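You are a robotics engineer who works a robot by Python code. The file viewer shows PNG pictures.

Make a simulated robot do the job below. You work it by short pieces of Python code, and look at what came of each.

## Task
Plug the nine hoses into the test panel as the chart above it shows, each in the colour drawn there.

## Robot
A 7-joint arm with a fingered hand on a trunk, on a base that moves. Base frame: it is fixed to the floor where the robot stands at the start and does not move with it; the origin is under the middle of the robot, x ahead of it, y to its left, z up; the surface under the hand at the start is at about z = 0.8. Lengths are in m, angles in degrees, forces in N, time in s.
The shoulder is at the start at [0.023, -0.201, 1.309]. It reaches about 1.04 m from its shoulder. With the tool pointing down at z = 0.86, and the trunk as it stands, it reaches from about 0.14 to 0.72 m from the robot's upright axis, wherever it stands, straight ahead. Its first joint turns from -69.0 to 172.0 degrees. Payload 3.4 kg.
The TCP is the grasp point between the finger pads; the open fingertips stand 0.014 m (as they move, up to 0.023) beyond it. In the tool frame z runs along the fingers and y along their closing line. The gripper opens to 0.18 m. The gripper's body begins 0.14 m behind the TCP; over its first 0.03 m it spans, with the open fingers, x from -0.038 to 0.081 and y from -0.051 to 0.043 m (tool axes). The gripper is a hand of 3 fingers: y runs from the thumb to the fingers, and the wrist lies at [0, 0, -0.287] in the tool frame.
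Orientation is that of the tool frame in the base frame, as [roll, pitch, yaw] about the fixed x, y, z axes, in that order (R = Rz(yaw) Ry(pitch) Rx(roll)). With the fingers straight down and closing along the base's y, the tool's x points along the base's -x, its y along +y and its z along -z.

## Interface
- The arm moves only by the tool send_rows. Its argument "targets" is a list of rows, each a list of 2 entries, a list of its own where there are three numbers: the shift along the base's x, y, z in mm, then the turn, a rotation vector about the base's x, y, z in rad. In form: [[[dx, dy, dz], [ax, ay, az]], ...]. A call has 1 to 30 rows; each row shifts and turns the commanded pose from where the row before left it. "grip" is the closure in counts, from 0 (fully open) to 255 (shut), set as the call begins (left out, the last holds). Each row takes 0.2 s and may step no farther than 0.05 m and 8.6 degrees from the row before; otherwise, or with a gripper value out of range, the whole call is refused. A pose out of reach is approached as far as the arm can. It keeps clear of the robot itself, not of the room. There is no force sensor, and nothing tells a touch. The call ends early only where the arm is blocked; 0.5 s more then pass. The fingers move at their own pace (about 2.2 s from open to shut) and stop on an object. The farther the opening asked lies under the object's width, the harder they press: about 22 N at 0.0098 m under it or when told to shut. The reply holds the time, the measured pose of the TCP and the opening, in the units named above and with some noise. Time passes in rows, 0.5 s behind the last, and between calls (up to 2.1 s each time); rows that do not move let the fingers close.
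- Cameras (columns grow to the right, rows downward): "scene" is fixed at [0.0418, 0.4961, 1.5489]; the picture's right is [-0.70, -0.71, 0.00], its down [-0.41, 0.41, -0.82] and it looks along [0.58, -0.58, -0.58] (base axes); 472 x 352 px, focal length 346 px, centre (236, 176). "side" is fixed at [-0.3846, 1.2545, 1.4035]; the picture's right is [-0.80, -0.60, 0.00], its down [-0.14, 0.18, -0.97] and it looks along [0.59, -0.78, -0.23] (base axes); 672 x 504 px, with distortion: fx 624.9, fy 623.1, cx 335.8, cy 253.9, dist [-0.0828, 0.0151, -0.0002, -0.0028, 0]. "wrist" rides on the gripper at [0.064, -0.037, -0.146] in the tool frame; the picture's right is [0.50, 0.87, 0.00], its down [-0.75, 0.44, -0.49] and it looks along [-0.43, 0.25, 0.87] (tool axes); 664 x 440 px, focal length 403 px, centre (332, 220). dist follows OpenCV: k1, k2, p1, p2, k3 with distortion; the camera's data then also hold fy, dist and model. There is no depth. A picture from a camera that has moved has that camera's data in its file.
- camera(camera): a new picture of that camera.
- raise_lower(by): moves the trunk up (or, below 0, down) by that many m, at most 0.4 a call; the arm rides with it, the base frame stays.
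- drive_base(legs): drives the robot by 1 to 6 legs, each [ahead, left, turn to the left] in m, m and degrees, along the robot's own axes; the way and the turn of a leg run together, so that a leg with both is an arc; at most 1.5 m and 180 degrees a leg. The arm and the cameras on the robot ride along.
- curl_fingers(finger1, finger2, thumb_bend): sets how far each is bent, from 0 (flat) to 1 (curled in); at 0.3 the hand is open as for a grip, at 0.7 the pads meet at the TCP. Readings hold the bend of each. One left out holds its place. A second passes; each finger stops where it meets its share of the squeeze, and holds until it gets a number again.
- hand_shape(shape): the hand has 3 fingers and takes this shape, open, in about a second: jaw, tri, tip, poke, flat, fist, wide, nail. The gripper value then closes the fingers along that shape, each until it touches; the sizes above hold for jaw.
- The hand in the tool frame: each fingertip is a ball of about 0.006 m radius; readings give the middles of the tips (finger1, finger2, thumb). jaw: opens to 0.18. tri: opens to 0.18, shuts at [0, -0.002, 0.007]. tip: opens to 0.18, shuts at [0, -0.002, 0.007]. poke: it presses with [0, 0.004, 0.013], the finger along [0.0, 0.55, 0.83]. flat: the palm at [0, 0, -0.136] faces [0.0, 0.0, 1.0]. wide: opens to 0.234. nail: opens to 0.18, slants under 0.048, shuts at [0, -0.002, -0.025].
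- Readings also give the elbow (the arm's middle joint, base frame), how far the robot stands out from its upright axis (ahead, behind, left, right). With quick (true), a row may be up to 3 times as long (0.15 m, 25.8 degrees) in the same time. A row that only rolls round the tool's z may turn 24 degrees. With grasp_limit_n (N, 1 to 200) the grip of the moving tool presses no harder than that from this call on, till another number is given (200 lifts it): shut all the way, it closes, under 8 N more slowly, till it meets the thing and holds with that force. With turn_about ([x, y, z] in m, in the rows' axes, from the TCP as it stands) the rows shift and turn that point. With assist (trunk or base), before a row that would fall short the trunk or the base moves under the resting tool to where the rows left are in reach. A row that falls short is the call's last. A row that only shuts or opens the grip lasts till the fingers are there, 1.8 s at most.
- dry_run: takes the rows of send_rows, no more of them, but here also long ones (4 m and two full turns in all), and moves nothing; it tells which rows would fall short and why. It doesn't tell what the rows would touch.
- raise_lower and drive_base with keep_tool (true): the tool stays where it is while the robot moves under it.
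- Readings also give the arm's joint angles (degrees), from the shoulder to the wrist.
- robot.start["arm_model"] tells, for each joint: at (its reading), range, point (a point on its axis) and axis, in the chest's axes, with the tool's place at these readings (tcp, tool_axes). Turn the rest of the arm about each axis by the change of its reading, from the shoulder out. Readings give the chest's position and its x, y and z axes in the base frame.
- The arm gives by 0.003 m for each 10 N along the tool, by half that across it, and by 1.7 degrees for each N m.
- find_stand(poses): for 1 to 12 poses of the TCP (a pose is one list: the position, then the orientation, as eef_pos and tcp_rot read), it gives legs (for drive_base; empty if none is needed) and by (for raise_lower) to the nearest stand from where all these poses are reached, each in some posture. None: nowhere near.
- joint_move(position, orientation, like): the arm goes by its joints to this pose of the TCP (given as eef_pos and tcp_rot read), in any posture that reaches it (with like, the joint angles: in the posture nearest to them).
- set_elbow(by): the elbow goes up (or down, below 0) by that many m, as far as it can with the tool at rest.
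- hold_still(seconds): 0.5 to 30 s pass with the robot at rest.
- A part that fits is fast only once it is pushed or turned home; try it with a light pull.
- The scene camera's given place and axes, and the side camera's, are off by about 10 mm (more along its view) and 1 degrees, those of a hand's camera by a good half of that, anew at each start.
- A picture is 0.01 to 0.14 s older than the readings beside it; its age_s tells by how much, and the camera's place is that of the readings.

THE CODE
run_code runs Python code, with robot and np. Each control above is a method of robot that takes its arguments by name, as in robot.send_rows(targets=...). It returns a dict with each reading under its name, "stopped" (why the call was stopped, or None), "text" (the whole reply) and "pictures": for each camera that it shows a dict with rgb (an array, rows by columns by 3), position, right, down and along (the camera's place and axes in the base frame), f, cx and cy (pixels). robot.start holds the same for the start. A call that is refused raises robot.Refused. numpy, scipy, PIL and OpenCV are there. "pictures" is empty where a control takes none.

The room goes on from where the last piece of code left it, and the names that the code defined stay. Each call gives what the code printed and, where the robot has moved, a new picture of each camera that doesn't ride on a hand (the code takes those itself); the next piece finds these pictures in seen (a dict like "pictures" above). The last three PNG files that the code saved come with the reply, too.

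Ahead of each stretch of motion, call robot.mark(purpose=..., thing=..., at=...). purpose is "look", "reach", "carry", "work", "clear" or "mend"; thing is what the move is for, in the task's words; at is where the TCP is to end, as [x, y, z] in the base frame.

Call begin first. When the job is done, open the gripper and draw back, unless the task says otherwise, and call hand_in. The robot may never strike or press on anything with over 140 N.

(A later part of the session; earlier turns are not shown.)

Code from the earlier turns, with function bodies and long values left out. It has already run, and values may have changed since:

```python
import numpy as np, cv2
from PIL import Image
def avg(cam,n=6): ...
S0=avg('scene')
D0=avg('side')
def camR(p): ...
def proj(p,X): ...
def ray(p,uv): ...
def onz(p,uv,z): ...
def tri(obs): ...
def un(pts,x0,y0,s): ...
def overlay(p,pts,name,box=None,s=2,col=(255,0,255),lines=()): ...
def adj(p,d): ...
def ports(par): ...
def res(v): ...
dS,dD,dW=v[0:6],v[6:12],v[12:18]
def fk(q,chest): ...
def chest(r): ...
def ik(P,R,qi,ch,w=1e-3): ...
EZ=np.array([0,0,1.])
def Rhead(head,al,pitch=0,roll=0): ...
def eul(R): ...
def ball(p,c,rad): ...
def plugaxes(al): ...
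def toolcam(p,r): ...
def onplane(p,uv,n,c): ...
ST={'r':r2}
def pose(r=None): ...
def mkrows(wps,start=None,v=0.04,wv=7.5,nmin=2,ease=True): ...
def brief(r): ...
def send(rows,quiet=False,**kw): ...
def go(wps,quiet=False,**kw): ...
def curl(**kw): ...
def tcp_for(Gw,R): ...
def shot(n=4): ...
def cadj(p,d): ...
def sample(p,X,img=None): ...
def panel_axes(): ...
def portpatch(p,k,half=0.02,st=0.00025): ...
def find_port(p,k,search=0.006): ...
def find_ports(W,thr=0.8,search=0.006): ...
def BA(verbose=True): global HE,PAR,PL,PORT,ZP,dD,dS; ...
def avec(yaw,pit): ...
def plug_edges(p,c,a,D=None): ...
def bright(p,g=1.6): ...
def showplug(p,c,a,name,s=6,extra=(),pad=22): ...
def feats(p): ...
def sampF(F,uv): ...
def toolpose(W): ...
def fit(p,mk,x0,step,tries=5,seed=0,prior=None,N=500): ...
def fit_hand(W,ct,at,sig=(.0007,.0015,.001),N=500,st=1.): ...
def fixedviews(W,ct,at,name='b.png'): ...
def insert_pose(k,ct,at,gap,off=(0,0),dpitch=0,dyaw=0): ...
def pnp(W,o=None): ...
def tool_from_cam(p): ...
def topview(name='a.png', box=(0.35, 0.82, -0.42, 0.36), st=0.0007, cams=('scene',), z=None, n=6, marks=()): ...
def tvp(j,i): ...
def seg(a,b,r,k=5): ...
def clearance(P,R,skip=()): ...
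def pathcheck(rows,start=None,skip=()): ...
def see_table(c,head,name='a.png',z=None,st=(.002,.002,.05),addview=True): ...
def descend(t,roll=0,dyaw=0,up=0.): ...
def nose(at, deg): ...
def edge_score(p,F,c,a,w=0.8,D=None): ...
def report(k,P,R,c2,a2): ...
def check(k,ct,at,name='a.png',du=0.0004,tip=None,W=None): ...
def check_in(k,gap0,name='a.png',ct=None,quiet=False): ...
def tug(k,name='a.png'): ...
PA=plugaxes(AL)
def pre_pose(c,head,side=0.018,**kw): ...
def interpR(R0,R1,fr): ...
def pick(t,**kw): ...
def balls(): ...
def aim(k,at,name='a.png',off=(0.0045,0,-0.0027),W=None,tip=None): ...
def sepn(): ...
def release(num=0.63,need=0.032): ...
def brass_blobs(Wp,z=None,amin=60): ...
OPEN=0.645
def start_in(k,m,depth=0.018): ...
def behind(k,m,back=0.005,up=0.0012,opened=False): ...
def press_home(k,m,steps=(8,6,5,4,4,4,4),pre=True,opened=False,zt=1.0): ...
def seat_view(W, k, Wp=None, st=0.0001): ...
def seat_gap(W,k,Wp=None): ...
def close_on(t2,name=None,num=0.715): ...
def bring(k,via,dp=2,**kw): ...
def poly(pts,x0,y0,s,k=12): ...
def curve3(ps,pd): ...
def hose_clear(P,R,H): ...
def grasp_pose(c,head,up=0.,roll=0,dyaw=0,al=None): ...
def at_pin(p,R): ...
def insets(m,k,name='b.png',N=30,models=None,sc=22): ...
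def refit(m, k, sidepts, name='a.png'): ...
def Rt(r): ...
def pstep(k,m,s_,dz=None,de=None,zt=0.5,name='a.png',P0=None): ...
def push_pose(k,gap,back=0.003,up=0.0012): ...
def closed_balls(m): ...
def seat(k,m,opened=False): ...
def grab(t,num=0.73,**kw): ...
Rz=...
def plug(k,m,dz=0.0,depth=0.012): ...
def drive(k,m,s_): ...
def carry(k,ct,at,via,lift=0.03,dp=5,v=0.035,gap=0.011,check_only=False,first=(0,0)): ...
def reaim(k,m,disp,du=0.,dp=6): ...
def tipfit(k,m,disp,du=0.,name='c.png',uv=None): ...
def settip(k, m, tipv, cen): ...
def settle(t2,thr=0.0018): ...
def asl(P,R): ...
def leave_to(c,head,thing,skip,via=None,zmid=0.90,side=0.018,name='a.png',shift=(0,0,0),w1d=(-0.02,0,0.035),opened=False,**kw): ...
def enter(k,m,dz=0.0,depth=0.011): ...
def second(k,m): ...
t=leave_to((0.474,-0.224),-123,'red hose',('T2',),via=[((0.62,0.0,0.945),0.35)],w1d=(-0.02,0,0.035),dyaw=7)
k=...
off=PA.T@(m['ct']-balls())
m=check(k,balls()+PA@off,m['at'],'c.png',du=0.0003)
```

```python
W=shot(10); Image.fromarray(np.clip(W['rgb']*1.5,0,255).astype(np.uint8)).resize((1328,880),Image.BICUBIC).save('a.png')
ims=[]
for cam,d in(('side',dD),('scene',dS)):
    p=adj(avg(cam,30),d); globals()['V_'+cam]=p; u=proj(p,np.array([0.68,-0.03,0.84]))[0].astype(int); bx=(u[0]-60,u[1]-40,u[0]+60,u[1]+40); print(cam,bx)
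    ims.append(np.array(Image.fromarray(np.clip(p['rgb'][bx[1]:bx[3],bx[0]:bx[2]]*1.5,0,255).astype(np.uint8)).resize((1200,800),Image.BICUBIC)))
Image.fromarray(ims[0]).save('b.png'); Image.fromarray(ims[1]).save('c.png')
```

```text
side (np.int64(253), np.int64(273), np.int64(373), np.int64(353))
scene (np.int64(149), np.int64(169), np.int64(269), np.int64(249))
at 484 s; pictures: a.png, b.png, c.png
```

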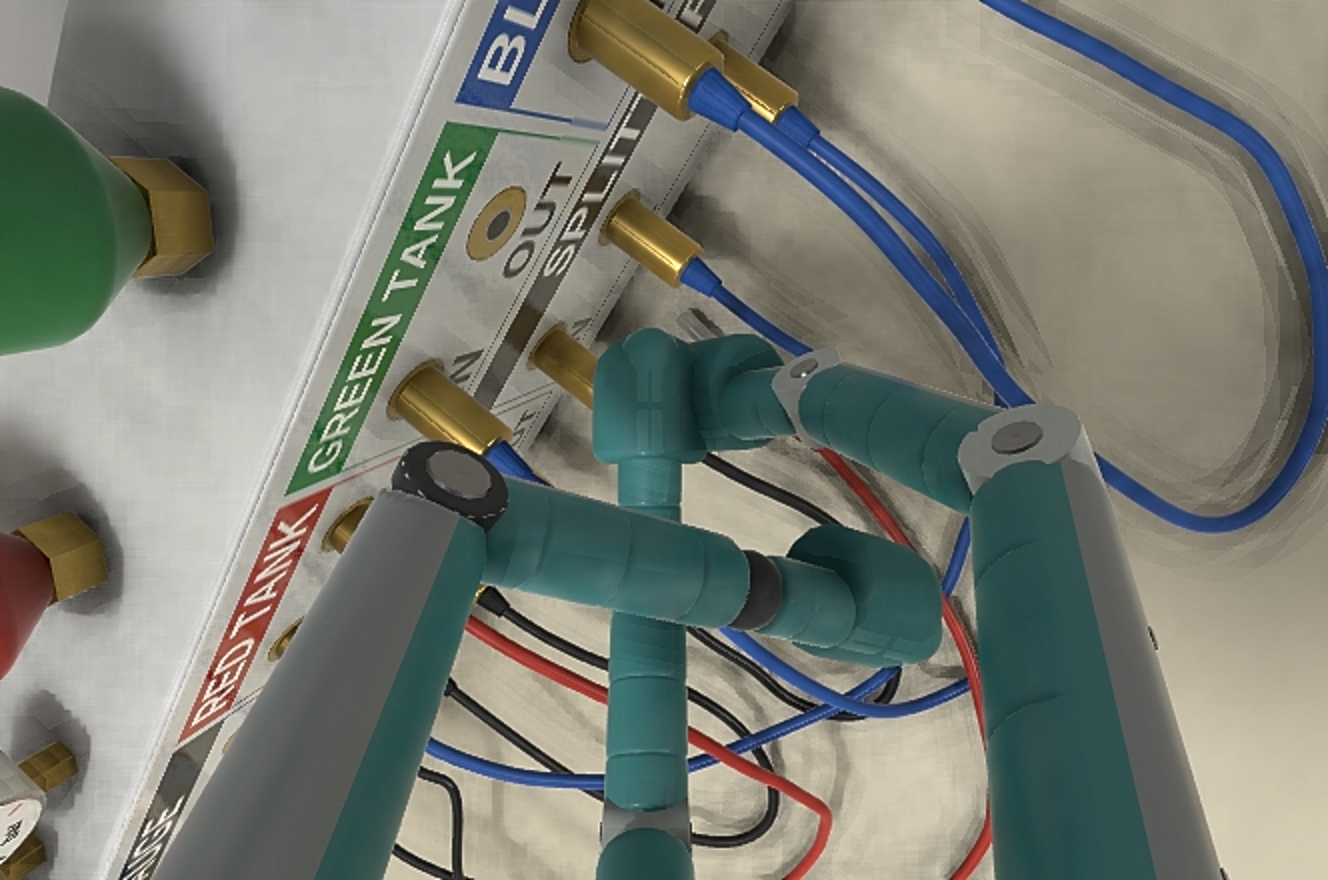

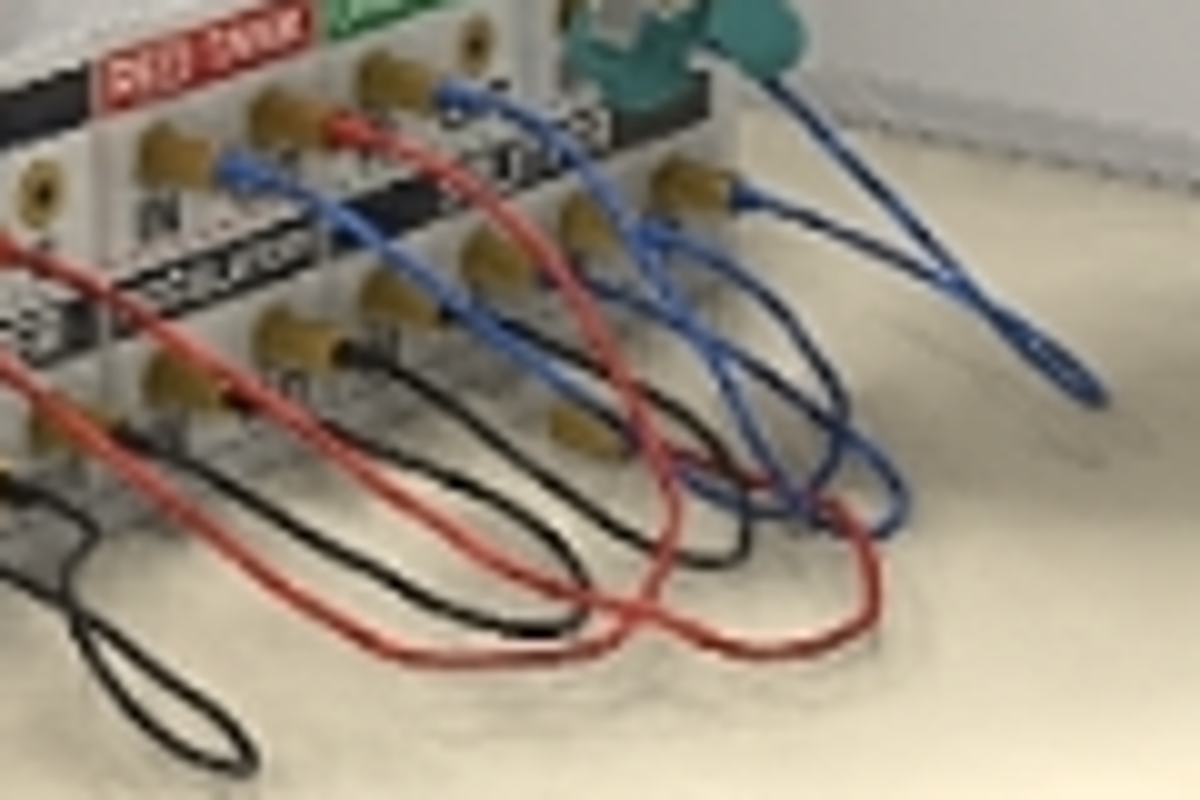

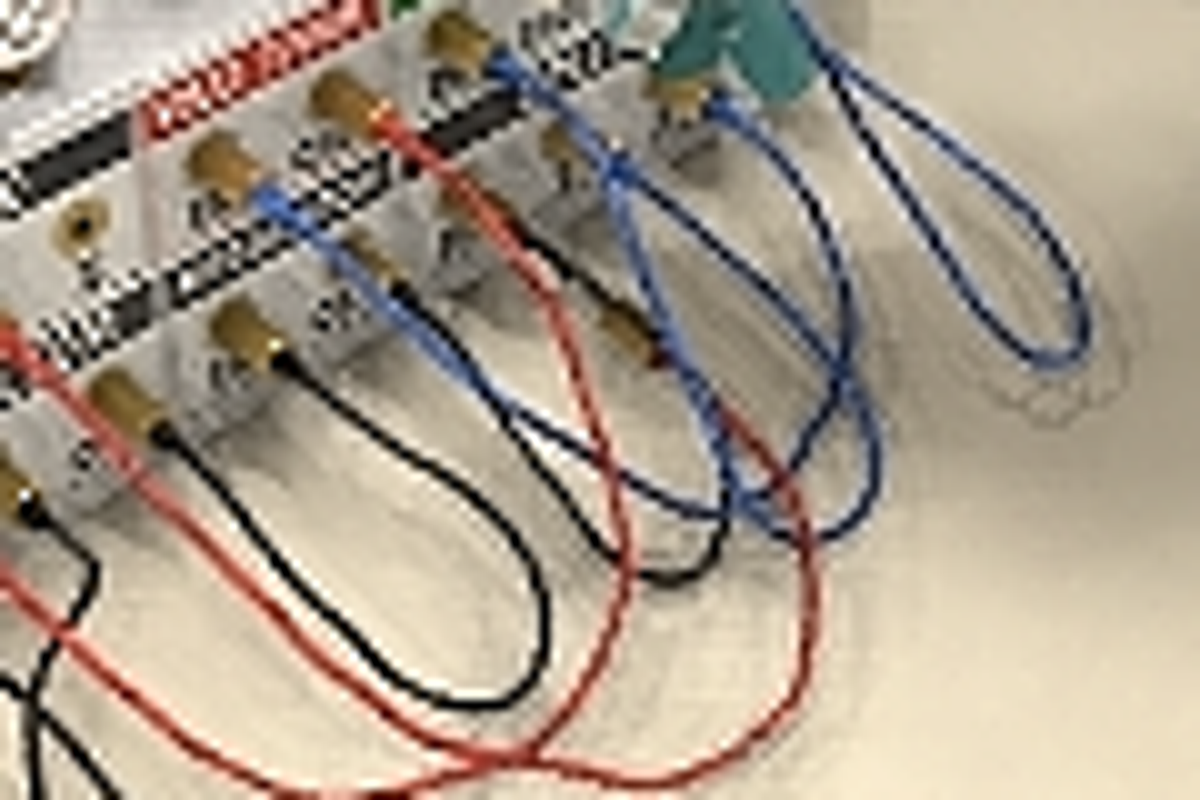

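```python
ps_=poly([(655,355),(720,405),(785,480),(812,560),(812,640),(790,700),(730,755),(660,780),(590,772),(525,755)],149,169,10,k=4)
pd_=poly([(620,445),(660,455),(720,465),(770,483),(830,507),(868,550),(875,600),(840,635),(770,655),(700,640),(640,612),(590,597)],253,273,10,k=14)
H=curve3(ps_,pd_); s_=np.r_[0,np.cumsum(np.linalg.norm(np.diff(H,axis=0),axis=1))]
print(np.c_[s_,H][::2].round(3))
print(tri([(adj(S0,dS),np.array([149+62.5,169+33.0])),(adj(D0,dD),np.array([253+58.5,273+43.0]))]))
topview('a.png',box=(0.40,0.82,-0.30,0.20),st=0.0005,cams=(V_scene,),marks=H)
```

```text
[[ 0.     0.712 -0.088  0.805]
 [ 0.015  0.697 -0.087  0.806]
 [ 0.031  0.681 -0.084  0.806]
 [ 0.05   0.663 -0.079  0.807]
 [ 0.073  0.642 -0.07   0.81 ]
 [ 0.095  0.623 -0.06   0.812]
 [ 0.113  0.607 -0.05   0.811]
 [ 0.13   0.595 -0.039  0.81 ]
 [ 0.143  0.586 -0.03   0.806]
 [ 0.159  0.577 -0.018  0.808]
 [ 0.174  0.57  -0.006  0.81 ]
 [ 0.188  0.568  0.007  0.809]
 [ 0.202  0.567  0.022  0.809]
 [ 0.215  0.568  0.034  0.81 ]
 [ 0.226  0.572  0.045  0.812]
 [ 0.238  0.576  0.054  0.817]
 [ 0.248  0.58   0.063  0.822]
 [ 0.259  0.585  0.07   0.828]
 [ 0.269  0.59   0.078  0.832]]
[ 0.73565405 -0.08678329  0.80563643]
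at 484 s; pictures: a.png
```

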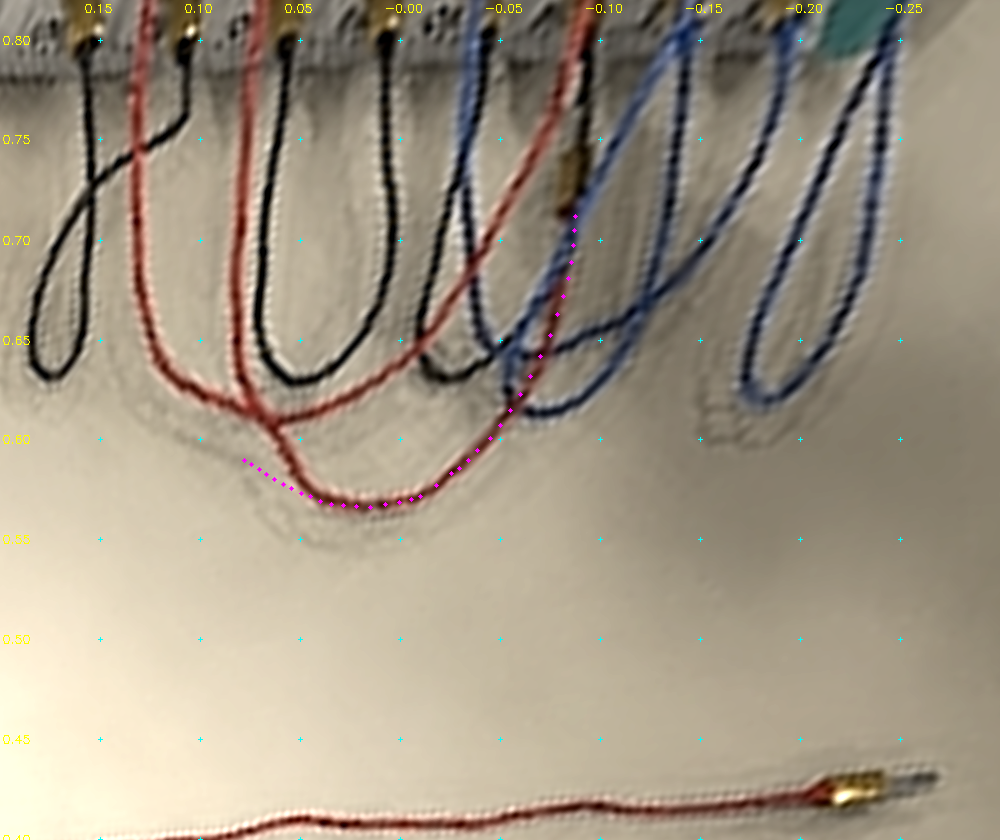

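```python
c=np.array([0.599,-0.042]); hd=-44
P0,R0=pose(); Rg=Rhead(hd,25); Gh=np.array([0,0.0045,0.0072])
a=avec(np.radians(hd),0); l=np.array([-a[1],a[0],0])
pg=(np.array([c[0],c[1],0.853])-a*0.008-l*0.014-Rg@Gh,Rg)
wps=[(P0+[-0.02,0,0.02],R0),(np.array([0.645,-0.08,0.935]),interpR(R0,Rg,0.6)),pg]
rows=mkrows(wps); print(robot.dry_run(targets=rows)['text'].split('\n')[0]); cl=pathcheck(rows)
robot.mark(purpose='mend',thing='red hose',at=[0.599,-0.042,0.816])
curl(finger1=0.665,finger2=0.665)
if cl>0.003 and sepn()>0.02:
    send(rows); W=shot(10); Wp,o=pnp(W); print(list(o))
    topview('a.png',box=(0.55,0.68,-0.11,0.03),st=0.00016,cams=(Wp,),z=0.808,marks=H)
    Image.fromarray(np.clip(W['rgb']*1.3,0,255).astype(np.uint8)).save('b.png')
```

```text
every row is in reach
clearance mm {'panel': 61, 'tanks': 71, 'gauges': 161, 'plugs': 24}
curl [[0.0132, 0.0073, 0.0069], [-0.0133, 0.0081, 0.0068], [0.0004, 0.0527, -0.0378]] [0.66, 0.66, 1.0] [0.7442, -0.1108, 0.9157]
t 487.1 pos [0.5842, -0.0466, 0.8615] rot [-155.1, -0.2, -134.3] stopped None 
  tips [[0.0132, 0.0073, 0.0069], [-0.0133, 0.0081, 0.0068], [0.0004, 0.0527, -0.0378]] [0.66, 0.66, 1.0] 
  q [91.3, 51.1, -114.4, 104.9, -122.1, 73.0, 108.3] elbow [0.3373, -0.2295, 1.2948]
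[]
at 487 s; pictures: scene, side, a.png, b.png
```

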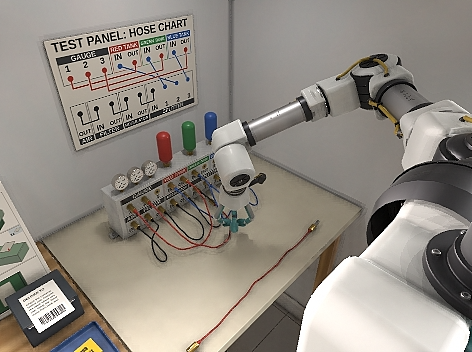

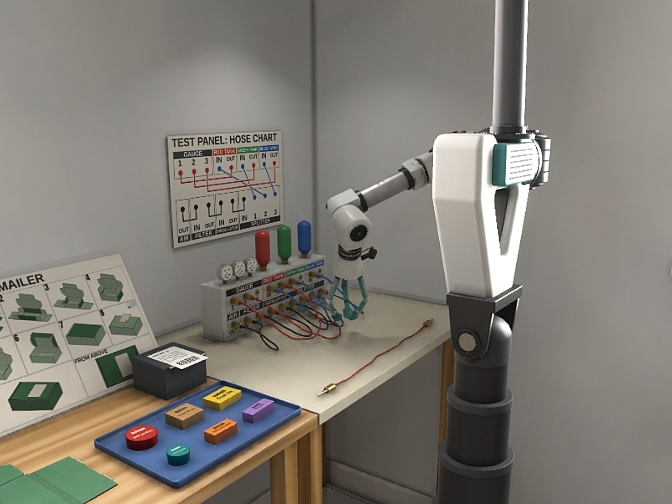

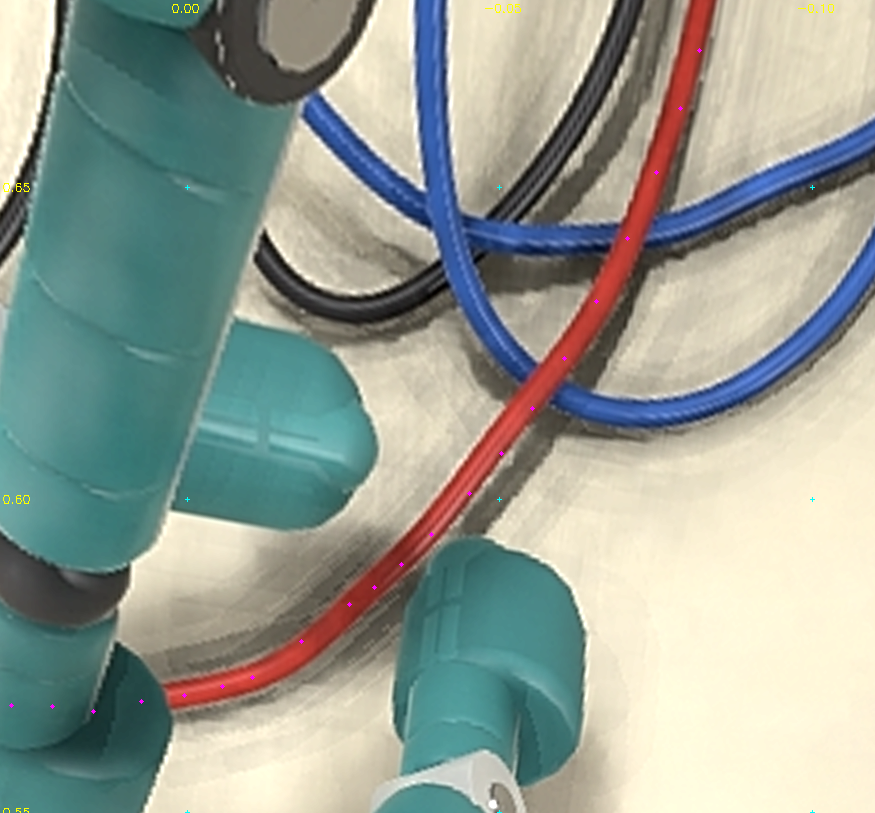

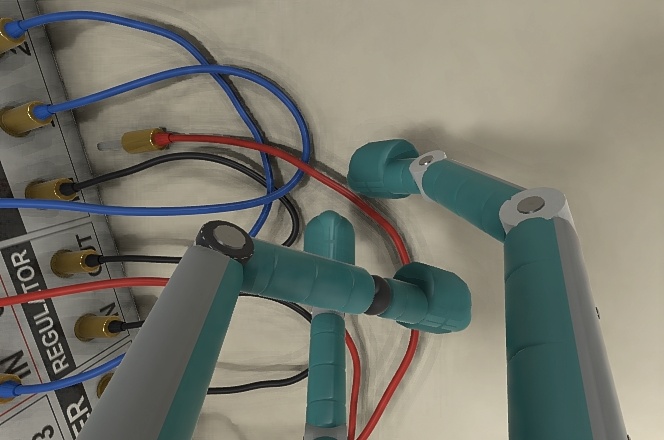

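```python
P,R=tool_from_cam(Wp); c=np.array([0.600,-0.0437,0.8073]); Rg=Rhead(-40,22); g=(c-Rg@balls(),Rg)
rows=mkrows([(g[0]+EZ*0.017,Rg)],start=(P,R),v=0.016,wv=4,ease=False)+[[[0,0,-9.],[0,0,0]],[[0,0,-5.5],[0,0,0]],[[0,0,-2.5],[0,0,0]]]
send(rows,quiet=True); W=shot(8); Wp,o=pnp(W); P,R=tool_from_cam(Wp); bw=P+R@balls(); print('balls',bw.round(4))
topview('a.png',box=(0.57,0.64,-0.085,-0.005),st=0.0001,cams=(Wp,),z=0.807,marks=[P+R@np.array(q) for q in ST['r']['fingertips'][:2]]+[bw])
```

```text
balls [ 0.6015 -0.0436  0.8084]
at 489 s; pictures: scene, side, a.png
```

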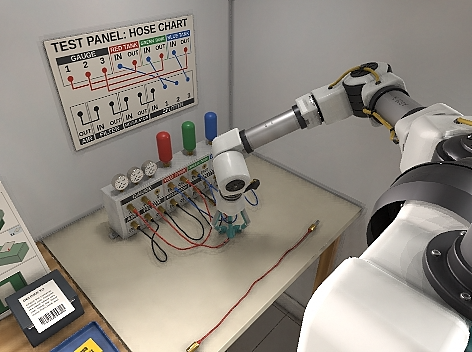

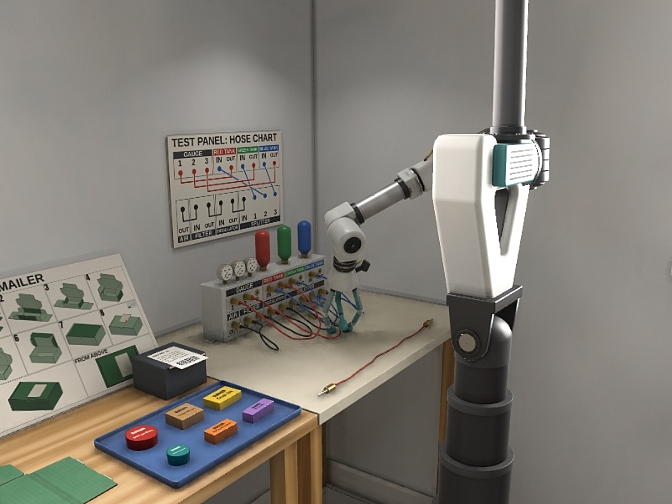

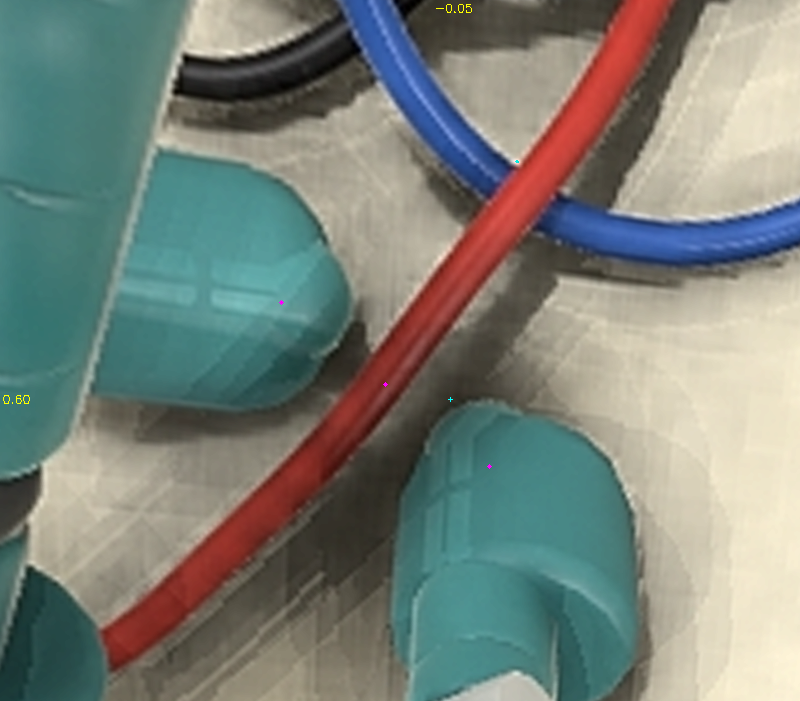

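```python
send([[[0,0,-1.2],[0,0,0]]],quiet=True)
curl(finger1=0.712,finger2=0.712); print(sepn())
if 0.0125<sepn()<0.019:
    send([[[2,-1.5,8.],[0,0,0]],[[5,-3,18.],[0,0,0]],[[5,-3,14.],[0,0,0]]])
W=shot(6); Image.fromarray(np.clip(W['rgb']*1.3,0,255).astype(np.uint8)).save('b.png')
```

```text
curl [[0.0058, 0.0022, 0.0069], [-0.0058, 0.0016, 0.0072], [0.0004, 0.0527, -0.0378]] [0.7, 0.7, 1.0] [0.6056, -0.0476, 0.8161]
0.0116
at 490 s; pictures: scene, side, b.png
```

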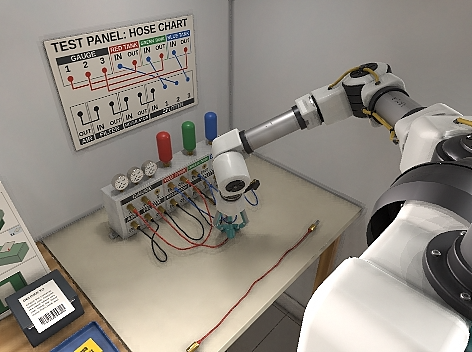

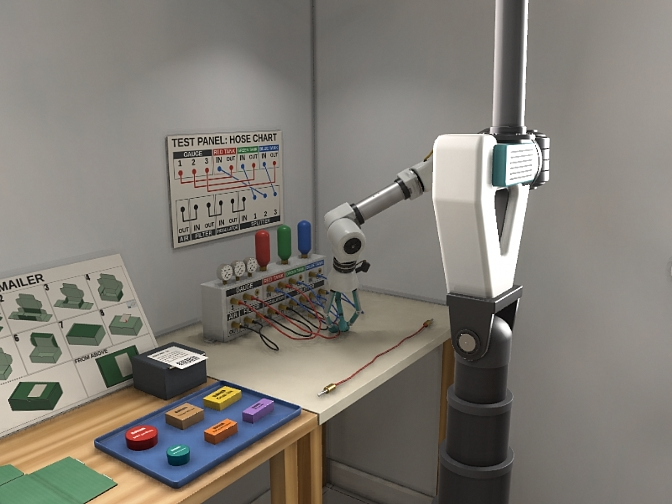

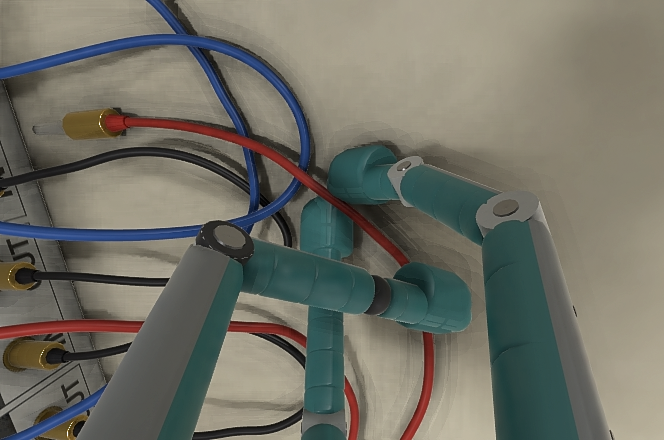

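```python
P0,R0=pose()
rows=mkrows([(P0+[0.004,-0.003,0.04],R0),(np.array([0.628,-0.064,0.945]),Rz(8)@R0)],v=0.025); print(robot.dry_run(targets=rows)['text'].split('\n')[0])
if pathcheck(rows)>0.003: send(rows)
def views(c=(0.66,-0.05,0.87),hw=(60,45),N=12):
    ims=[]
    for cam,d in(('side',dD),('scene',dS)):
        p=adj(avg(cam,N),d); globals()['V_'+cam]=p; u=proj(p,np.array(c))[0].astype(int); bx=(u[0]-hw[0],u[1]-hw[1],u[0]+hw[0],u[1]+hw[1]); print(cam,[int(q) for q in bx])
        ims.append(np.array(Image.fromarray(np.clip(p['rgb'][bx[1]:bx[3],bx[0]:bx[2]]*1.4,0,255).astype(np.uint8)).resize((hw[0]*14,hw[1]*14),Image.BICUBIC)))
    Image.fromarray(np.concatenate(ims,0)).save('a.png')
    W=shot(6); Image.fromarray(np.clip(W['rgb']*1.3,0,255).astype(np.uint8)).save('b.png'); return W
W=views()
```

```text
every row is in reach
clearance mm {'panel': 158, 'tanks': 177, 'gauges': 189, 'plugs': 116}
t 492.1 pos [0.63, -0.0638, 0.9448] rot [-158.0, -0.1, -121.8] stopped None 
  tips [[0.0058, 0.0022, 0.0069], [-0.0058, 0.0016, 0.0072], [0.0004, 0.0527, -0.0378]] [0.7, 0.7, 1.0] 
  q [99.0, 56.3, -111.8, 100.6, -111.0, 70.4, 82.2] elbow [0.3117, -0.2525, 1.333]
side [263, 257, 383, 347]
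scene [158, 157, 278, 247]
at 492 s; pictures: scene, side, a.png, b.png
```

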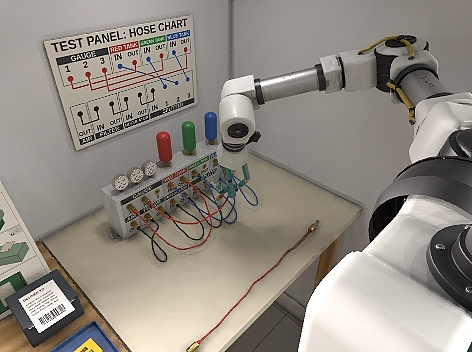

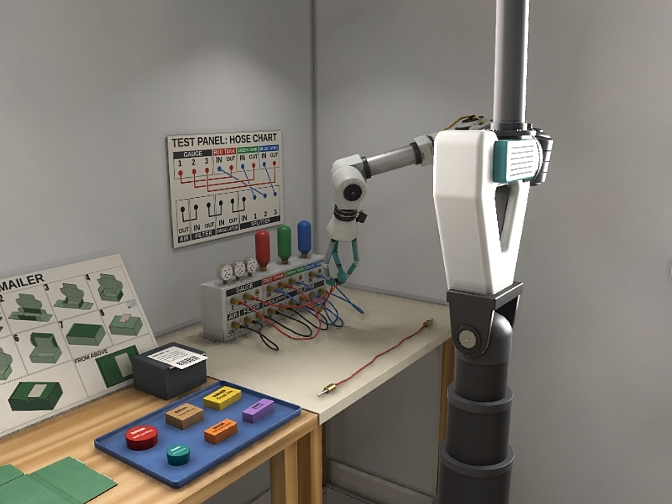

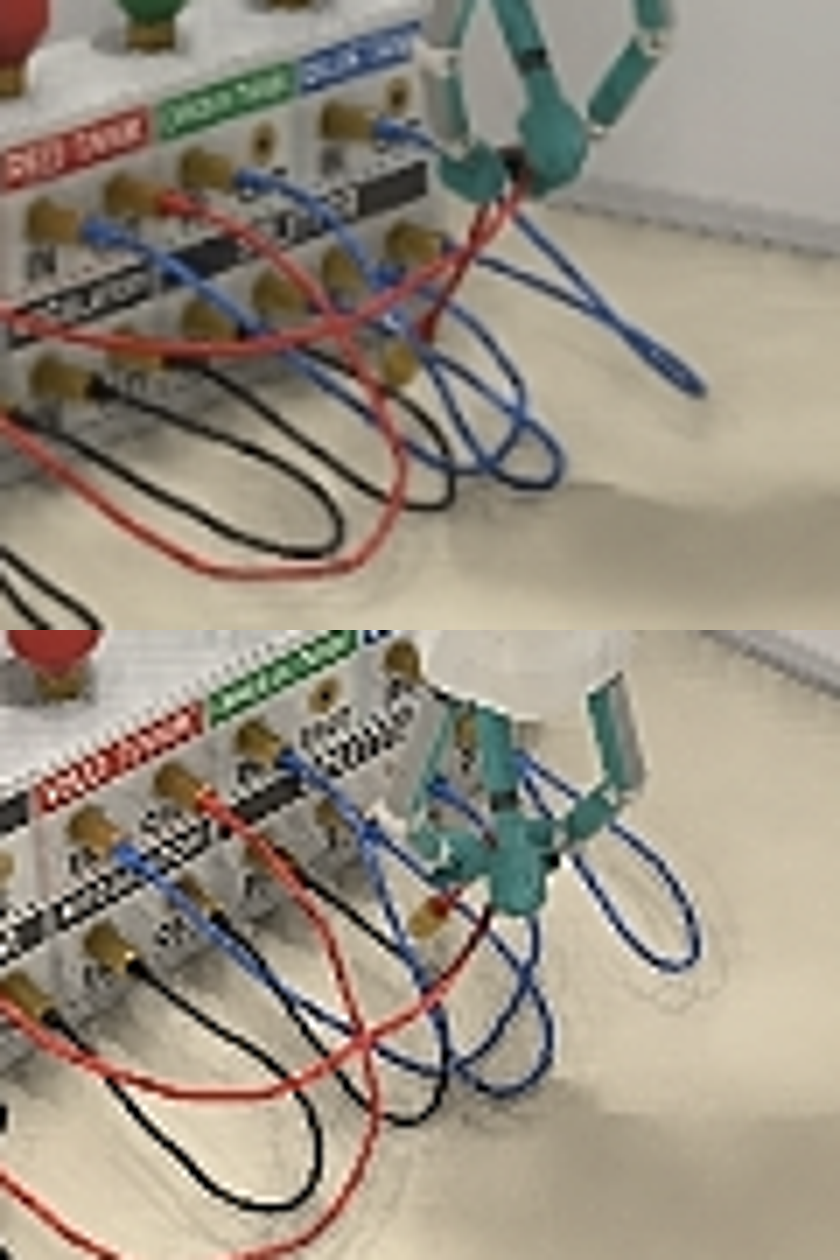

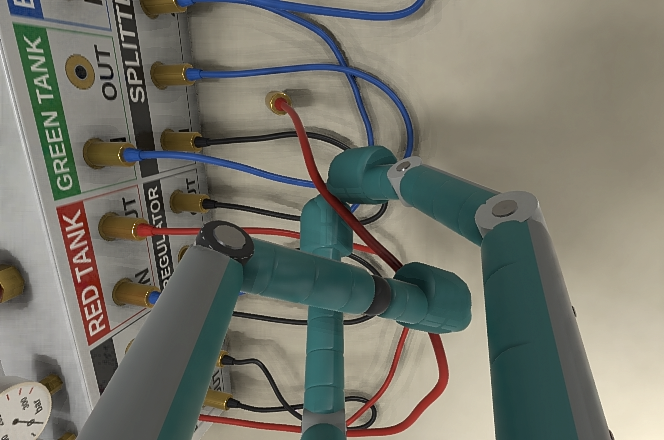

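```python
P0,R0=pose()
rows=mkrows([(np.array([0.622,-0.064,1.0]),R0),(np.array([0.575,-0.06,1.012]),Rz(-18)@R0),(np.array([0.535,-0.055,1.005]),Rz(-45)@R0)],v=0.02,wv=6); print(robot.dry_run(targets=rows)['text'].split('\n')[0])
if pathcheck(rows)>0.003: send(rows)
robot.hold_still(seconds=0.5)
W=views((0.58,-0.06,0.89),hw=(70,55))
```

```text
every row is in reach
clearance mm {'panel': 157, 'tanks': 176, 'gauges': 188, 'plugs': 116}
t 495.1 pos [0.5325, -0.0554, 1.0048] rot [-158.3, -0.2, -166.9] stopped None 
  tips [[0.0058, 0.0022, 0.0069], [-0.0058, 0.0016, 0.0072], [0.0004, 0.0527, -0.0378]] [0.7, 0.7, 1.0] 
  q [103.6, 53.6, -109.4, 107.9, -102.1, 93.7, 130.7] elbow [0.3257, -0.2374, 1.3568]
side [279, 245, 419, 355]
scene [169, 153, 309, 263]
at 500 s; pictures: scene, side, a.png, b.png
```

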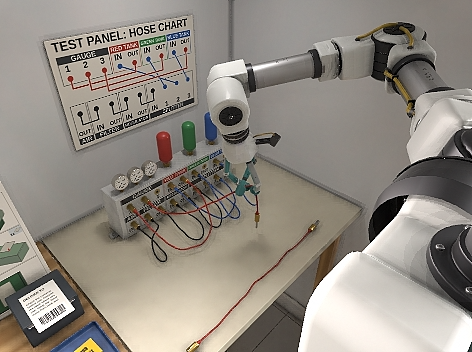

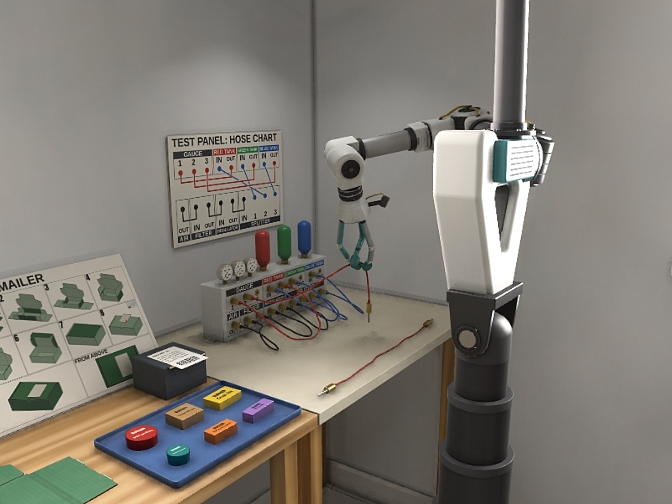

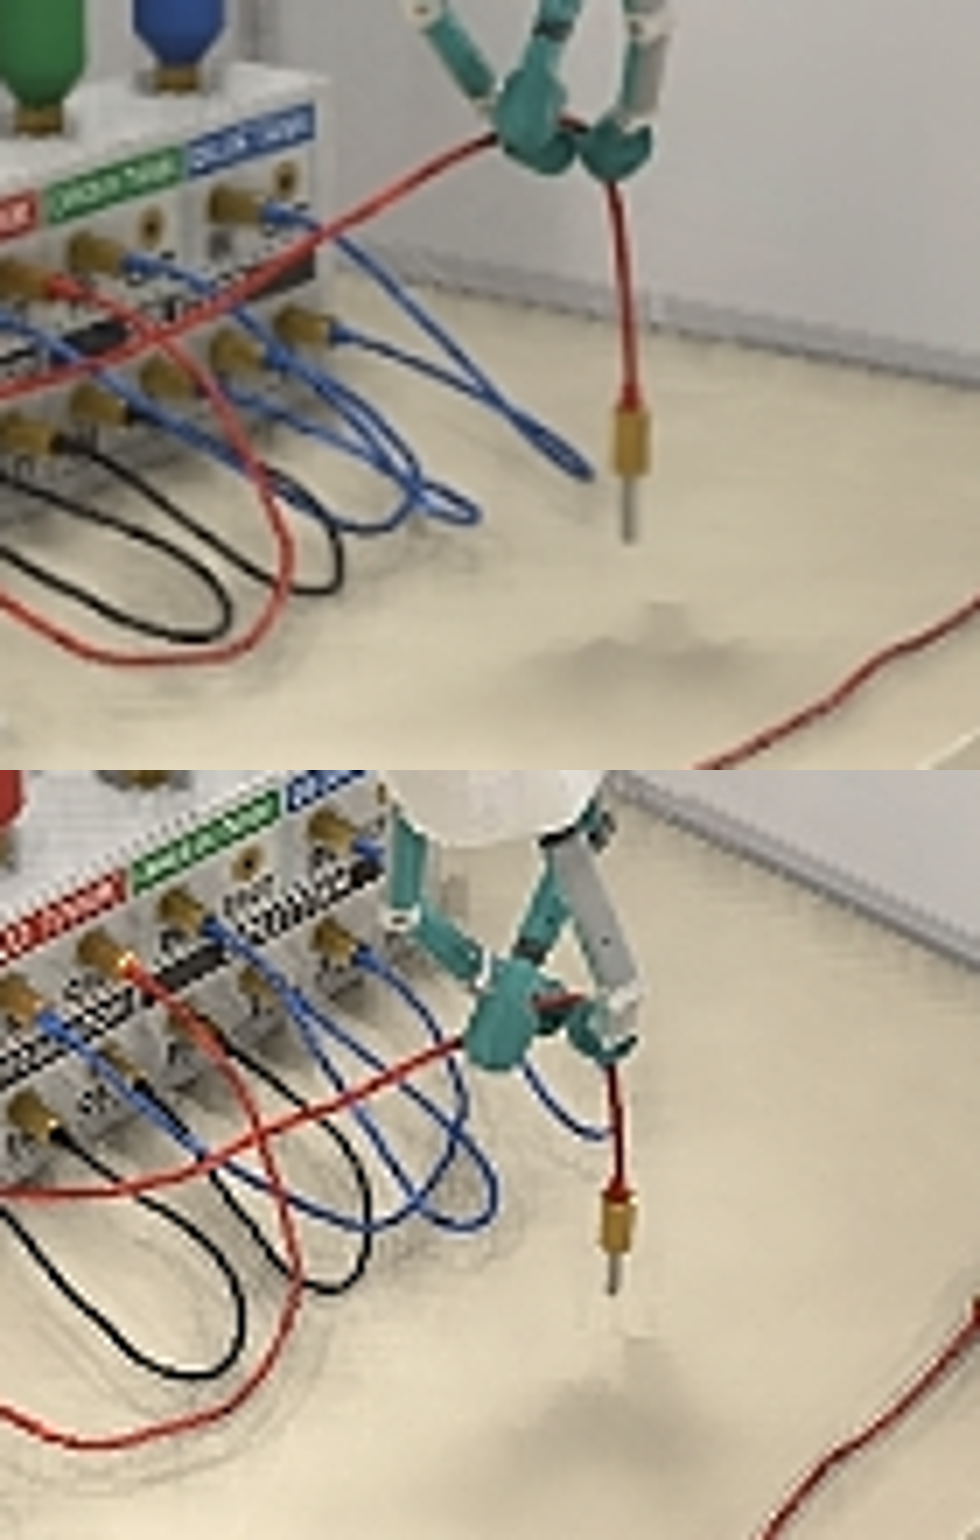

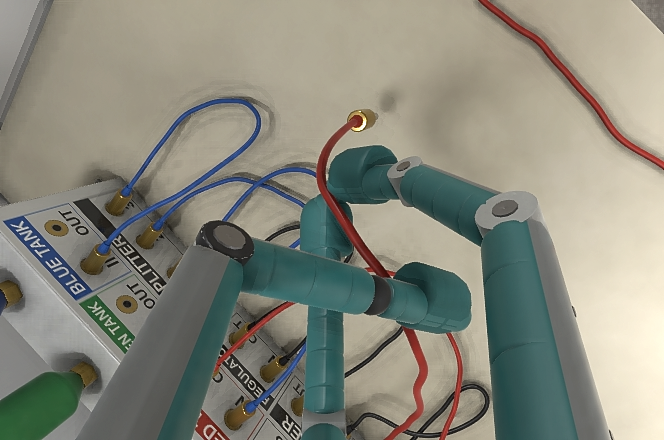

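```python
P0,R0=pose(); R1_=Rhead(-88,24)
wps=[(np.array([0.533,-0.082,0.958]),R1_),(np.array([0.53,-0.05,0.935]),R1_),(np.array([0.527,0.0,0.885]),R1_),(np.array([0.527,0.03,0.826]),R1_)]
rows=mkrows(wps,v=0.02,wv=5); print(len(rows),robot.dry_run(targets=rows)['text'].split('\n')[0])
if pathcheck(rows)>0.003: send(rows)
W=views((0.56,-0.02,0.83),hw=(70,45))
```

```text
13 every row is in reach
clearance mm {'panel': 206, 'tanks': 226, 'gauges': 221, 'plugs': 164}
t 502.8 pos [0.5286, 0.0311, 0.8274] rot [-155.4, 0.0, -178.0] stopped None 
  tips [[0.0042, 0.0009, 0.0055], [-0.005, 0.0021, 0.006], [0.0004, 0.0527, -0.0378]] [0.71, 0.7, 1.0] 
  q [84.4, 34.2, -112.3, 93.9, -109.7, 86.5, 153.7] elbow [0.4039, -0.1406, 1.258]
side [276, 281, 416, 371]
scene [163, 188, 303, 278]
at 503 s; pictures: scene, side, a.png, b.png
```

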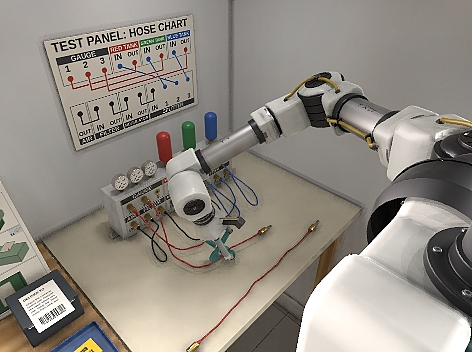

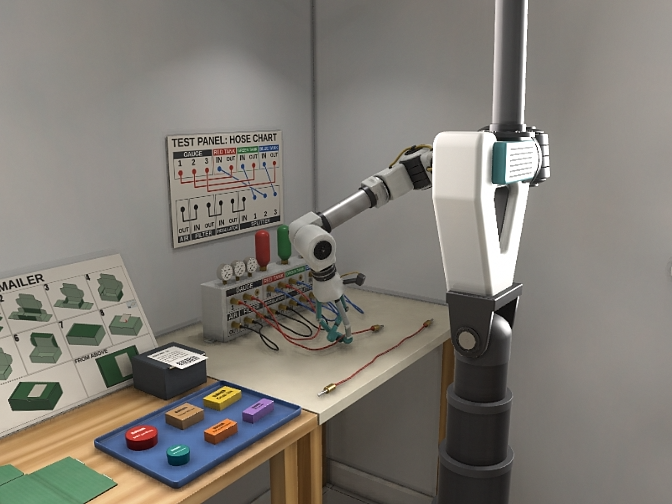

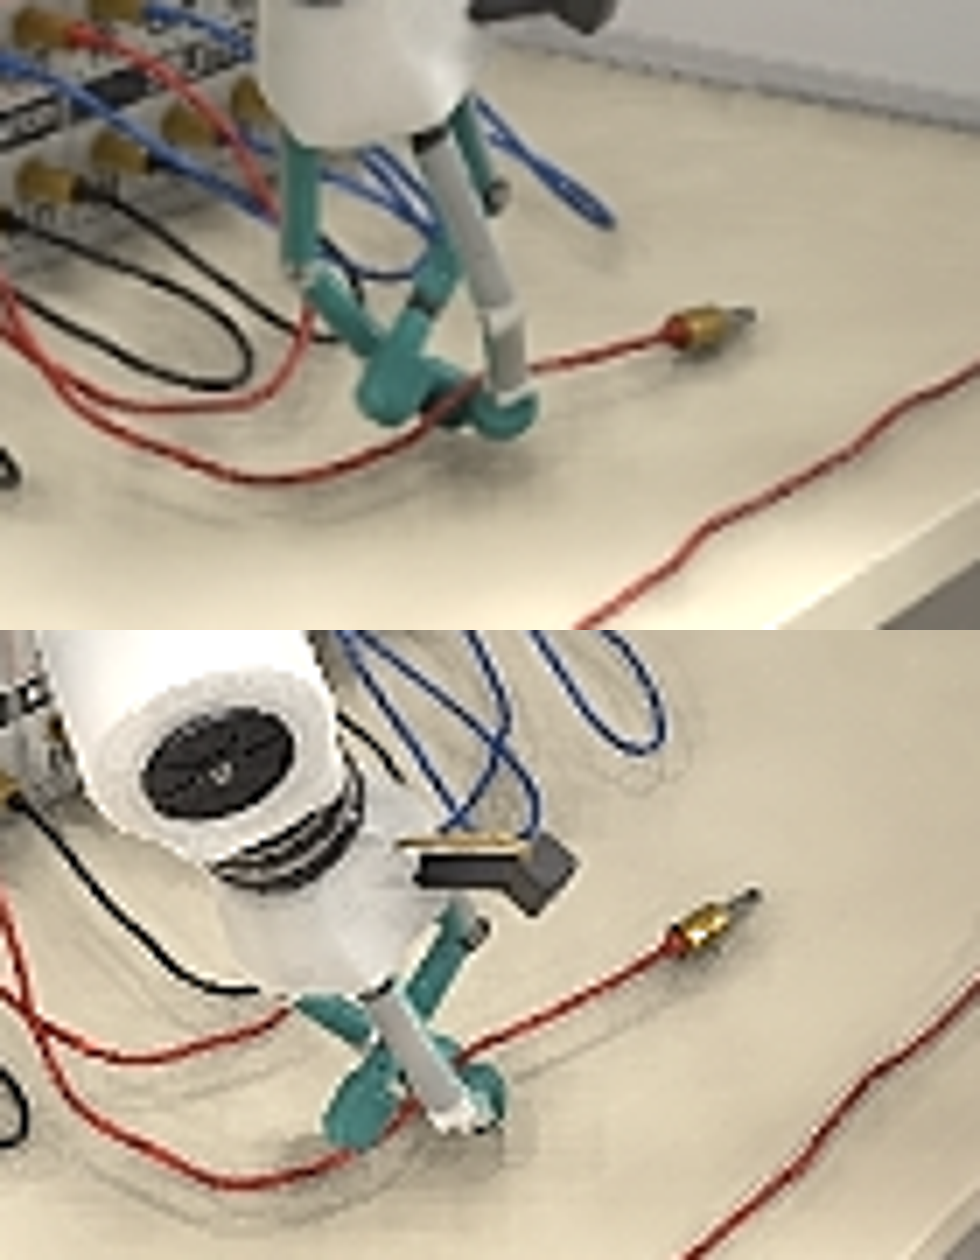

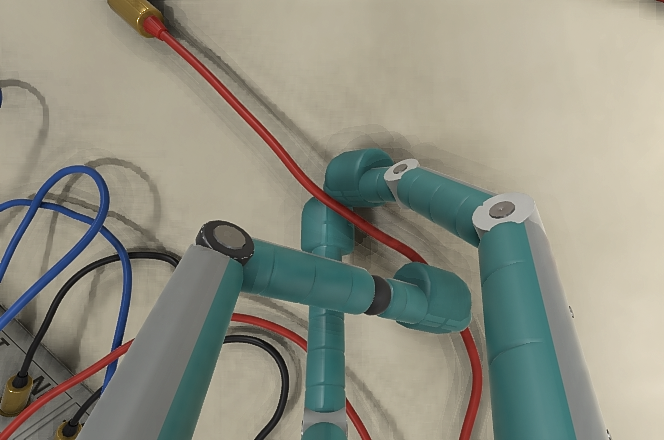

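```python
curl(finger1=OPEN,finger2=OPEN)
topview('a.png',box=(0.38,0.70,-0.30,0.20),st=0.0005,n=10)
W=shot(6); Image.fromarray(np.clip(W['rgb']*1.3,0,255).astype(np.uint8)).save('b.png')
```

```text
curl [[0.0168, 0.0096, 0.007], [-0.0173, 0.0099, 0.0066], [0.0004, 0.0527, -0.0378]] [0.64, 0.64, 1.0] [0.5285, 0.0312, 0.8276]
at 505 s; pictures: scene, side, a.png, b.png
```

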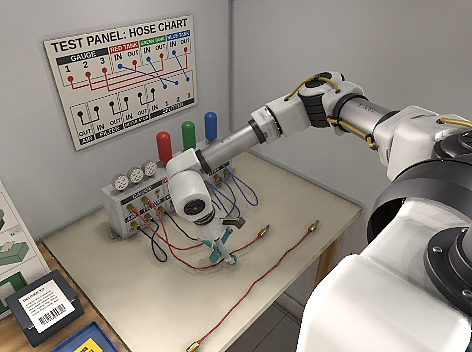

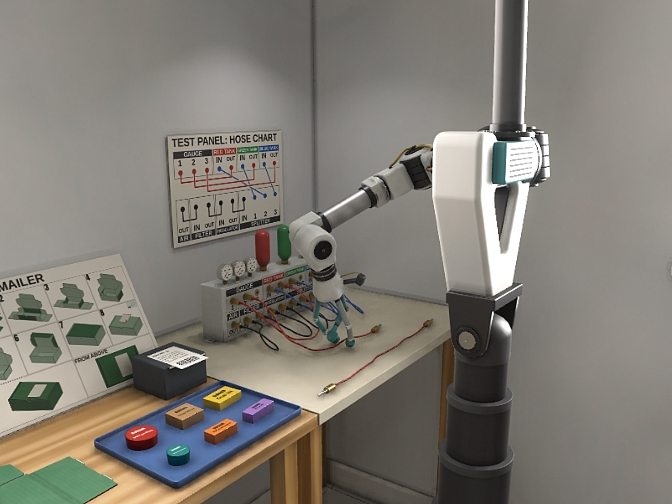

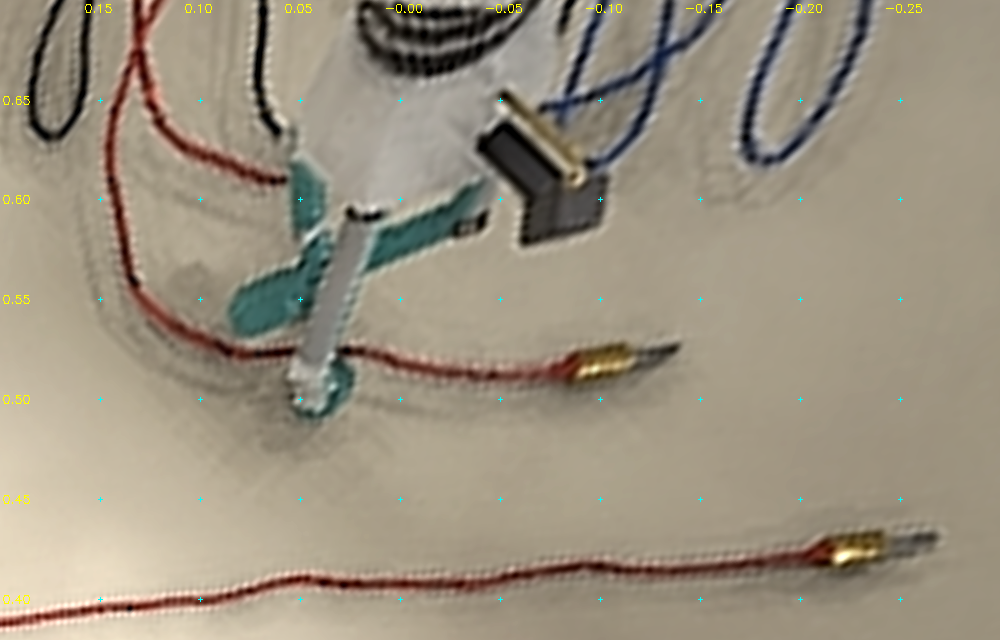

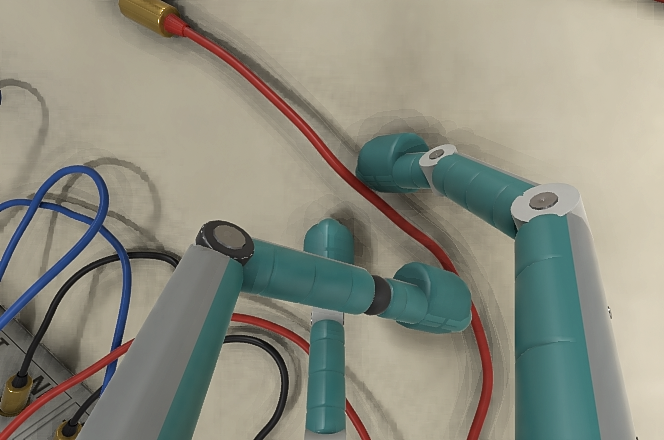

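```python
P0,R0=pose()
t=leave_to((0.519,-0.101),-81,'red hose',(),via=[(P0+[-0.007,0,0.012],0.0),(P0+[-0.012,-0.008,0.04],0.2)],opened=True)
Image.fromarray(np.clip(t['W']['rgb']*1.3,0,255).astype(np.uint8)).save('b.png')
```

```text
at grasp {'panel': 227, 'tanks': 249, 'gauges': 265, 'plugs': 181}
clearance mm {'panel': 209, 'tanks': 245, 'gauges': 234, 'plugs': 165}
5 every row is in reach
t 506.4 pos [0.4994, -0.0928, 0.8564] rot [-150.1, -0.2, -171.1] stopped None 
  tips [[0.0168, 0.0096, 0.007], [-0.0173, 0.0099, 0.0066], [0.0004, 0.0527, -0.0378]] [0.64, 0.64, 1.0] 
  q [91.4, 49.5, -119.1, 106.4, -117.0, 86.9, 145.0] elbow [0.3466, -0.2227, 1.2962]
plug [ 0.5123 -0.1053  0.8076] head -89.0 score 14.2 ports 0 tool [ 0.4986 -0.0926  0.8572] read [ 0.4994 -0.0928  0.8564]
at 506 s; pictures: scene, side, a.png, b.png
```

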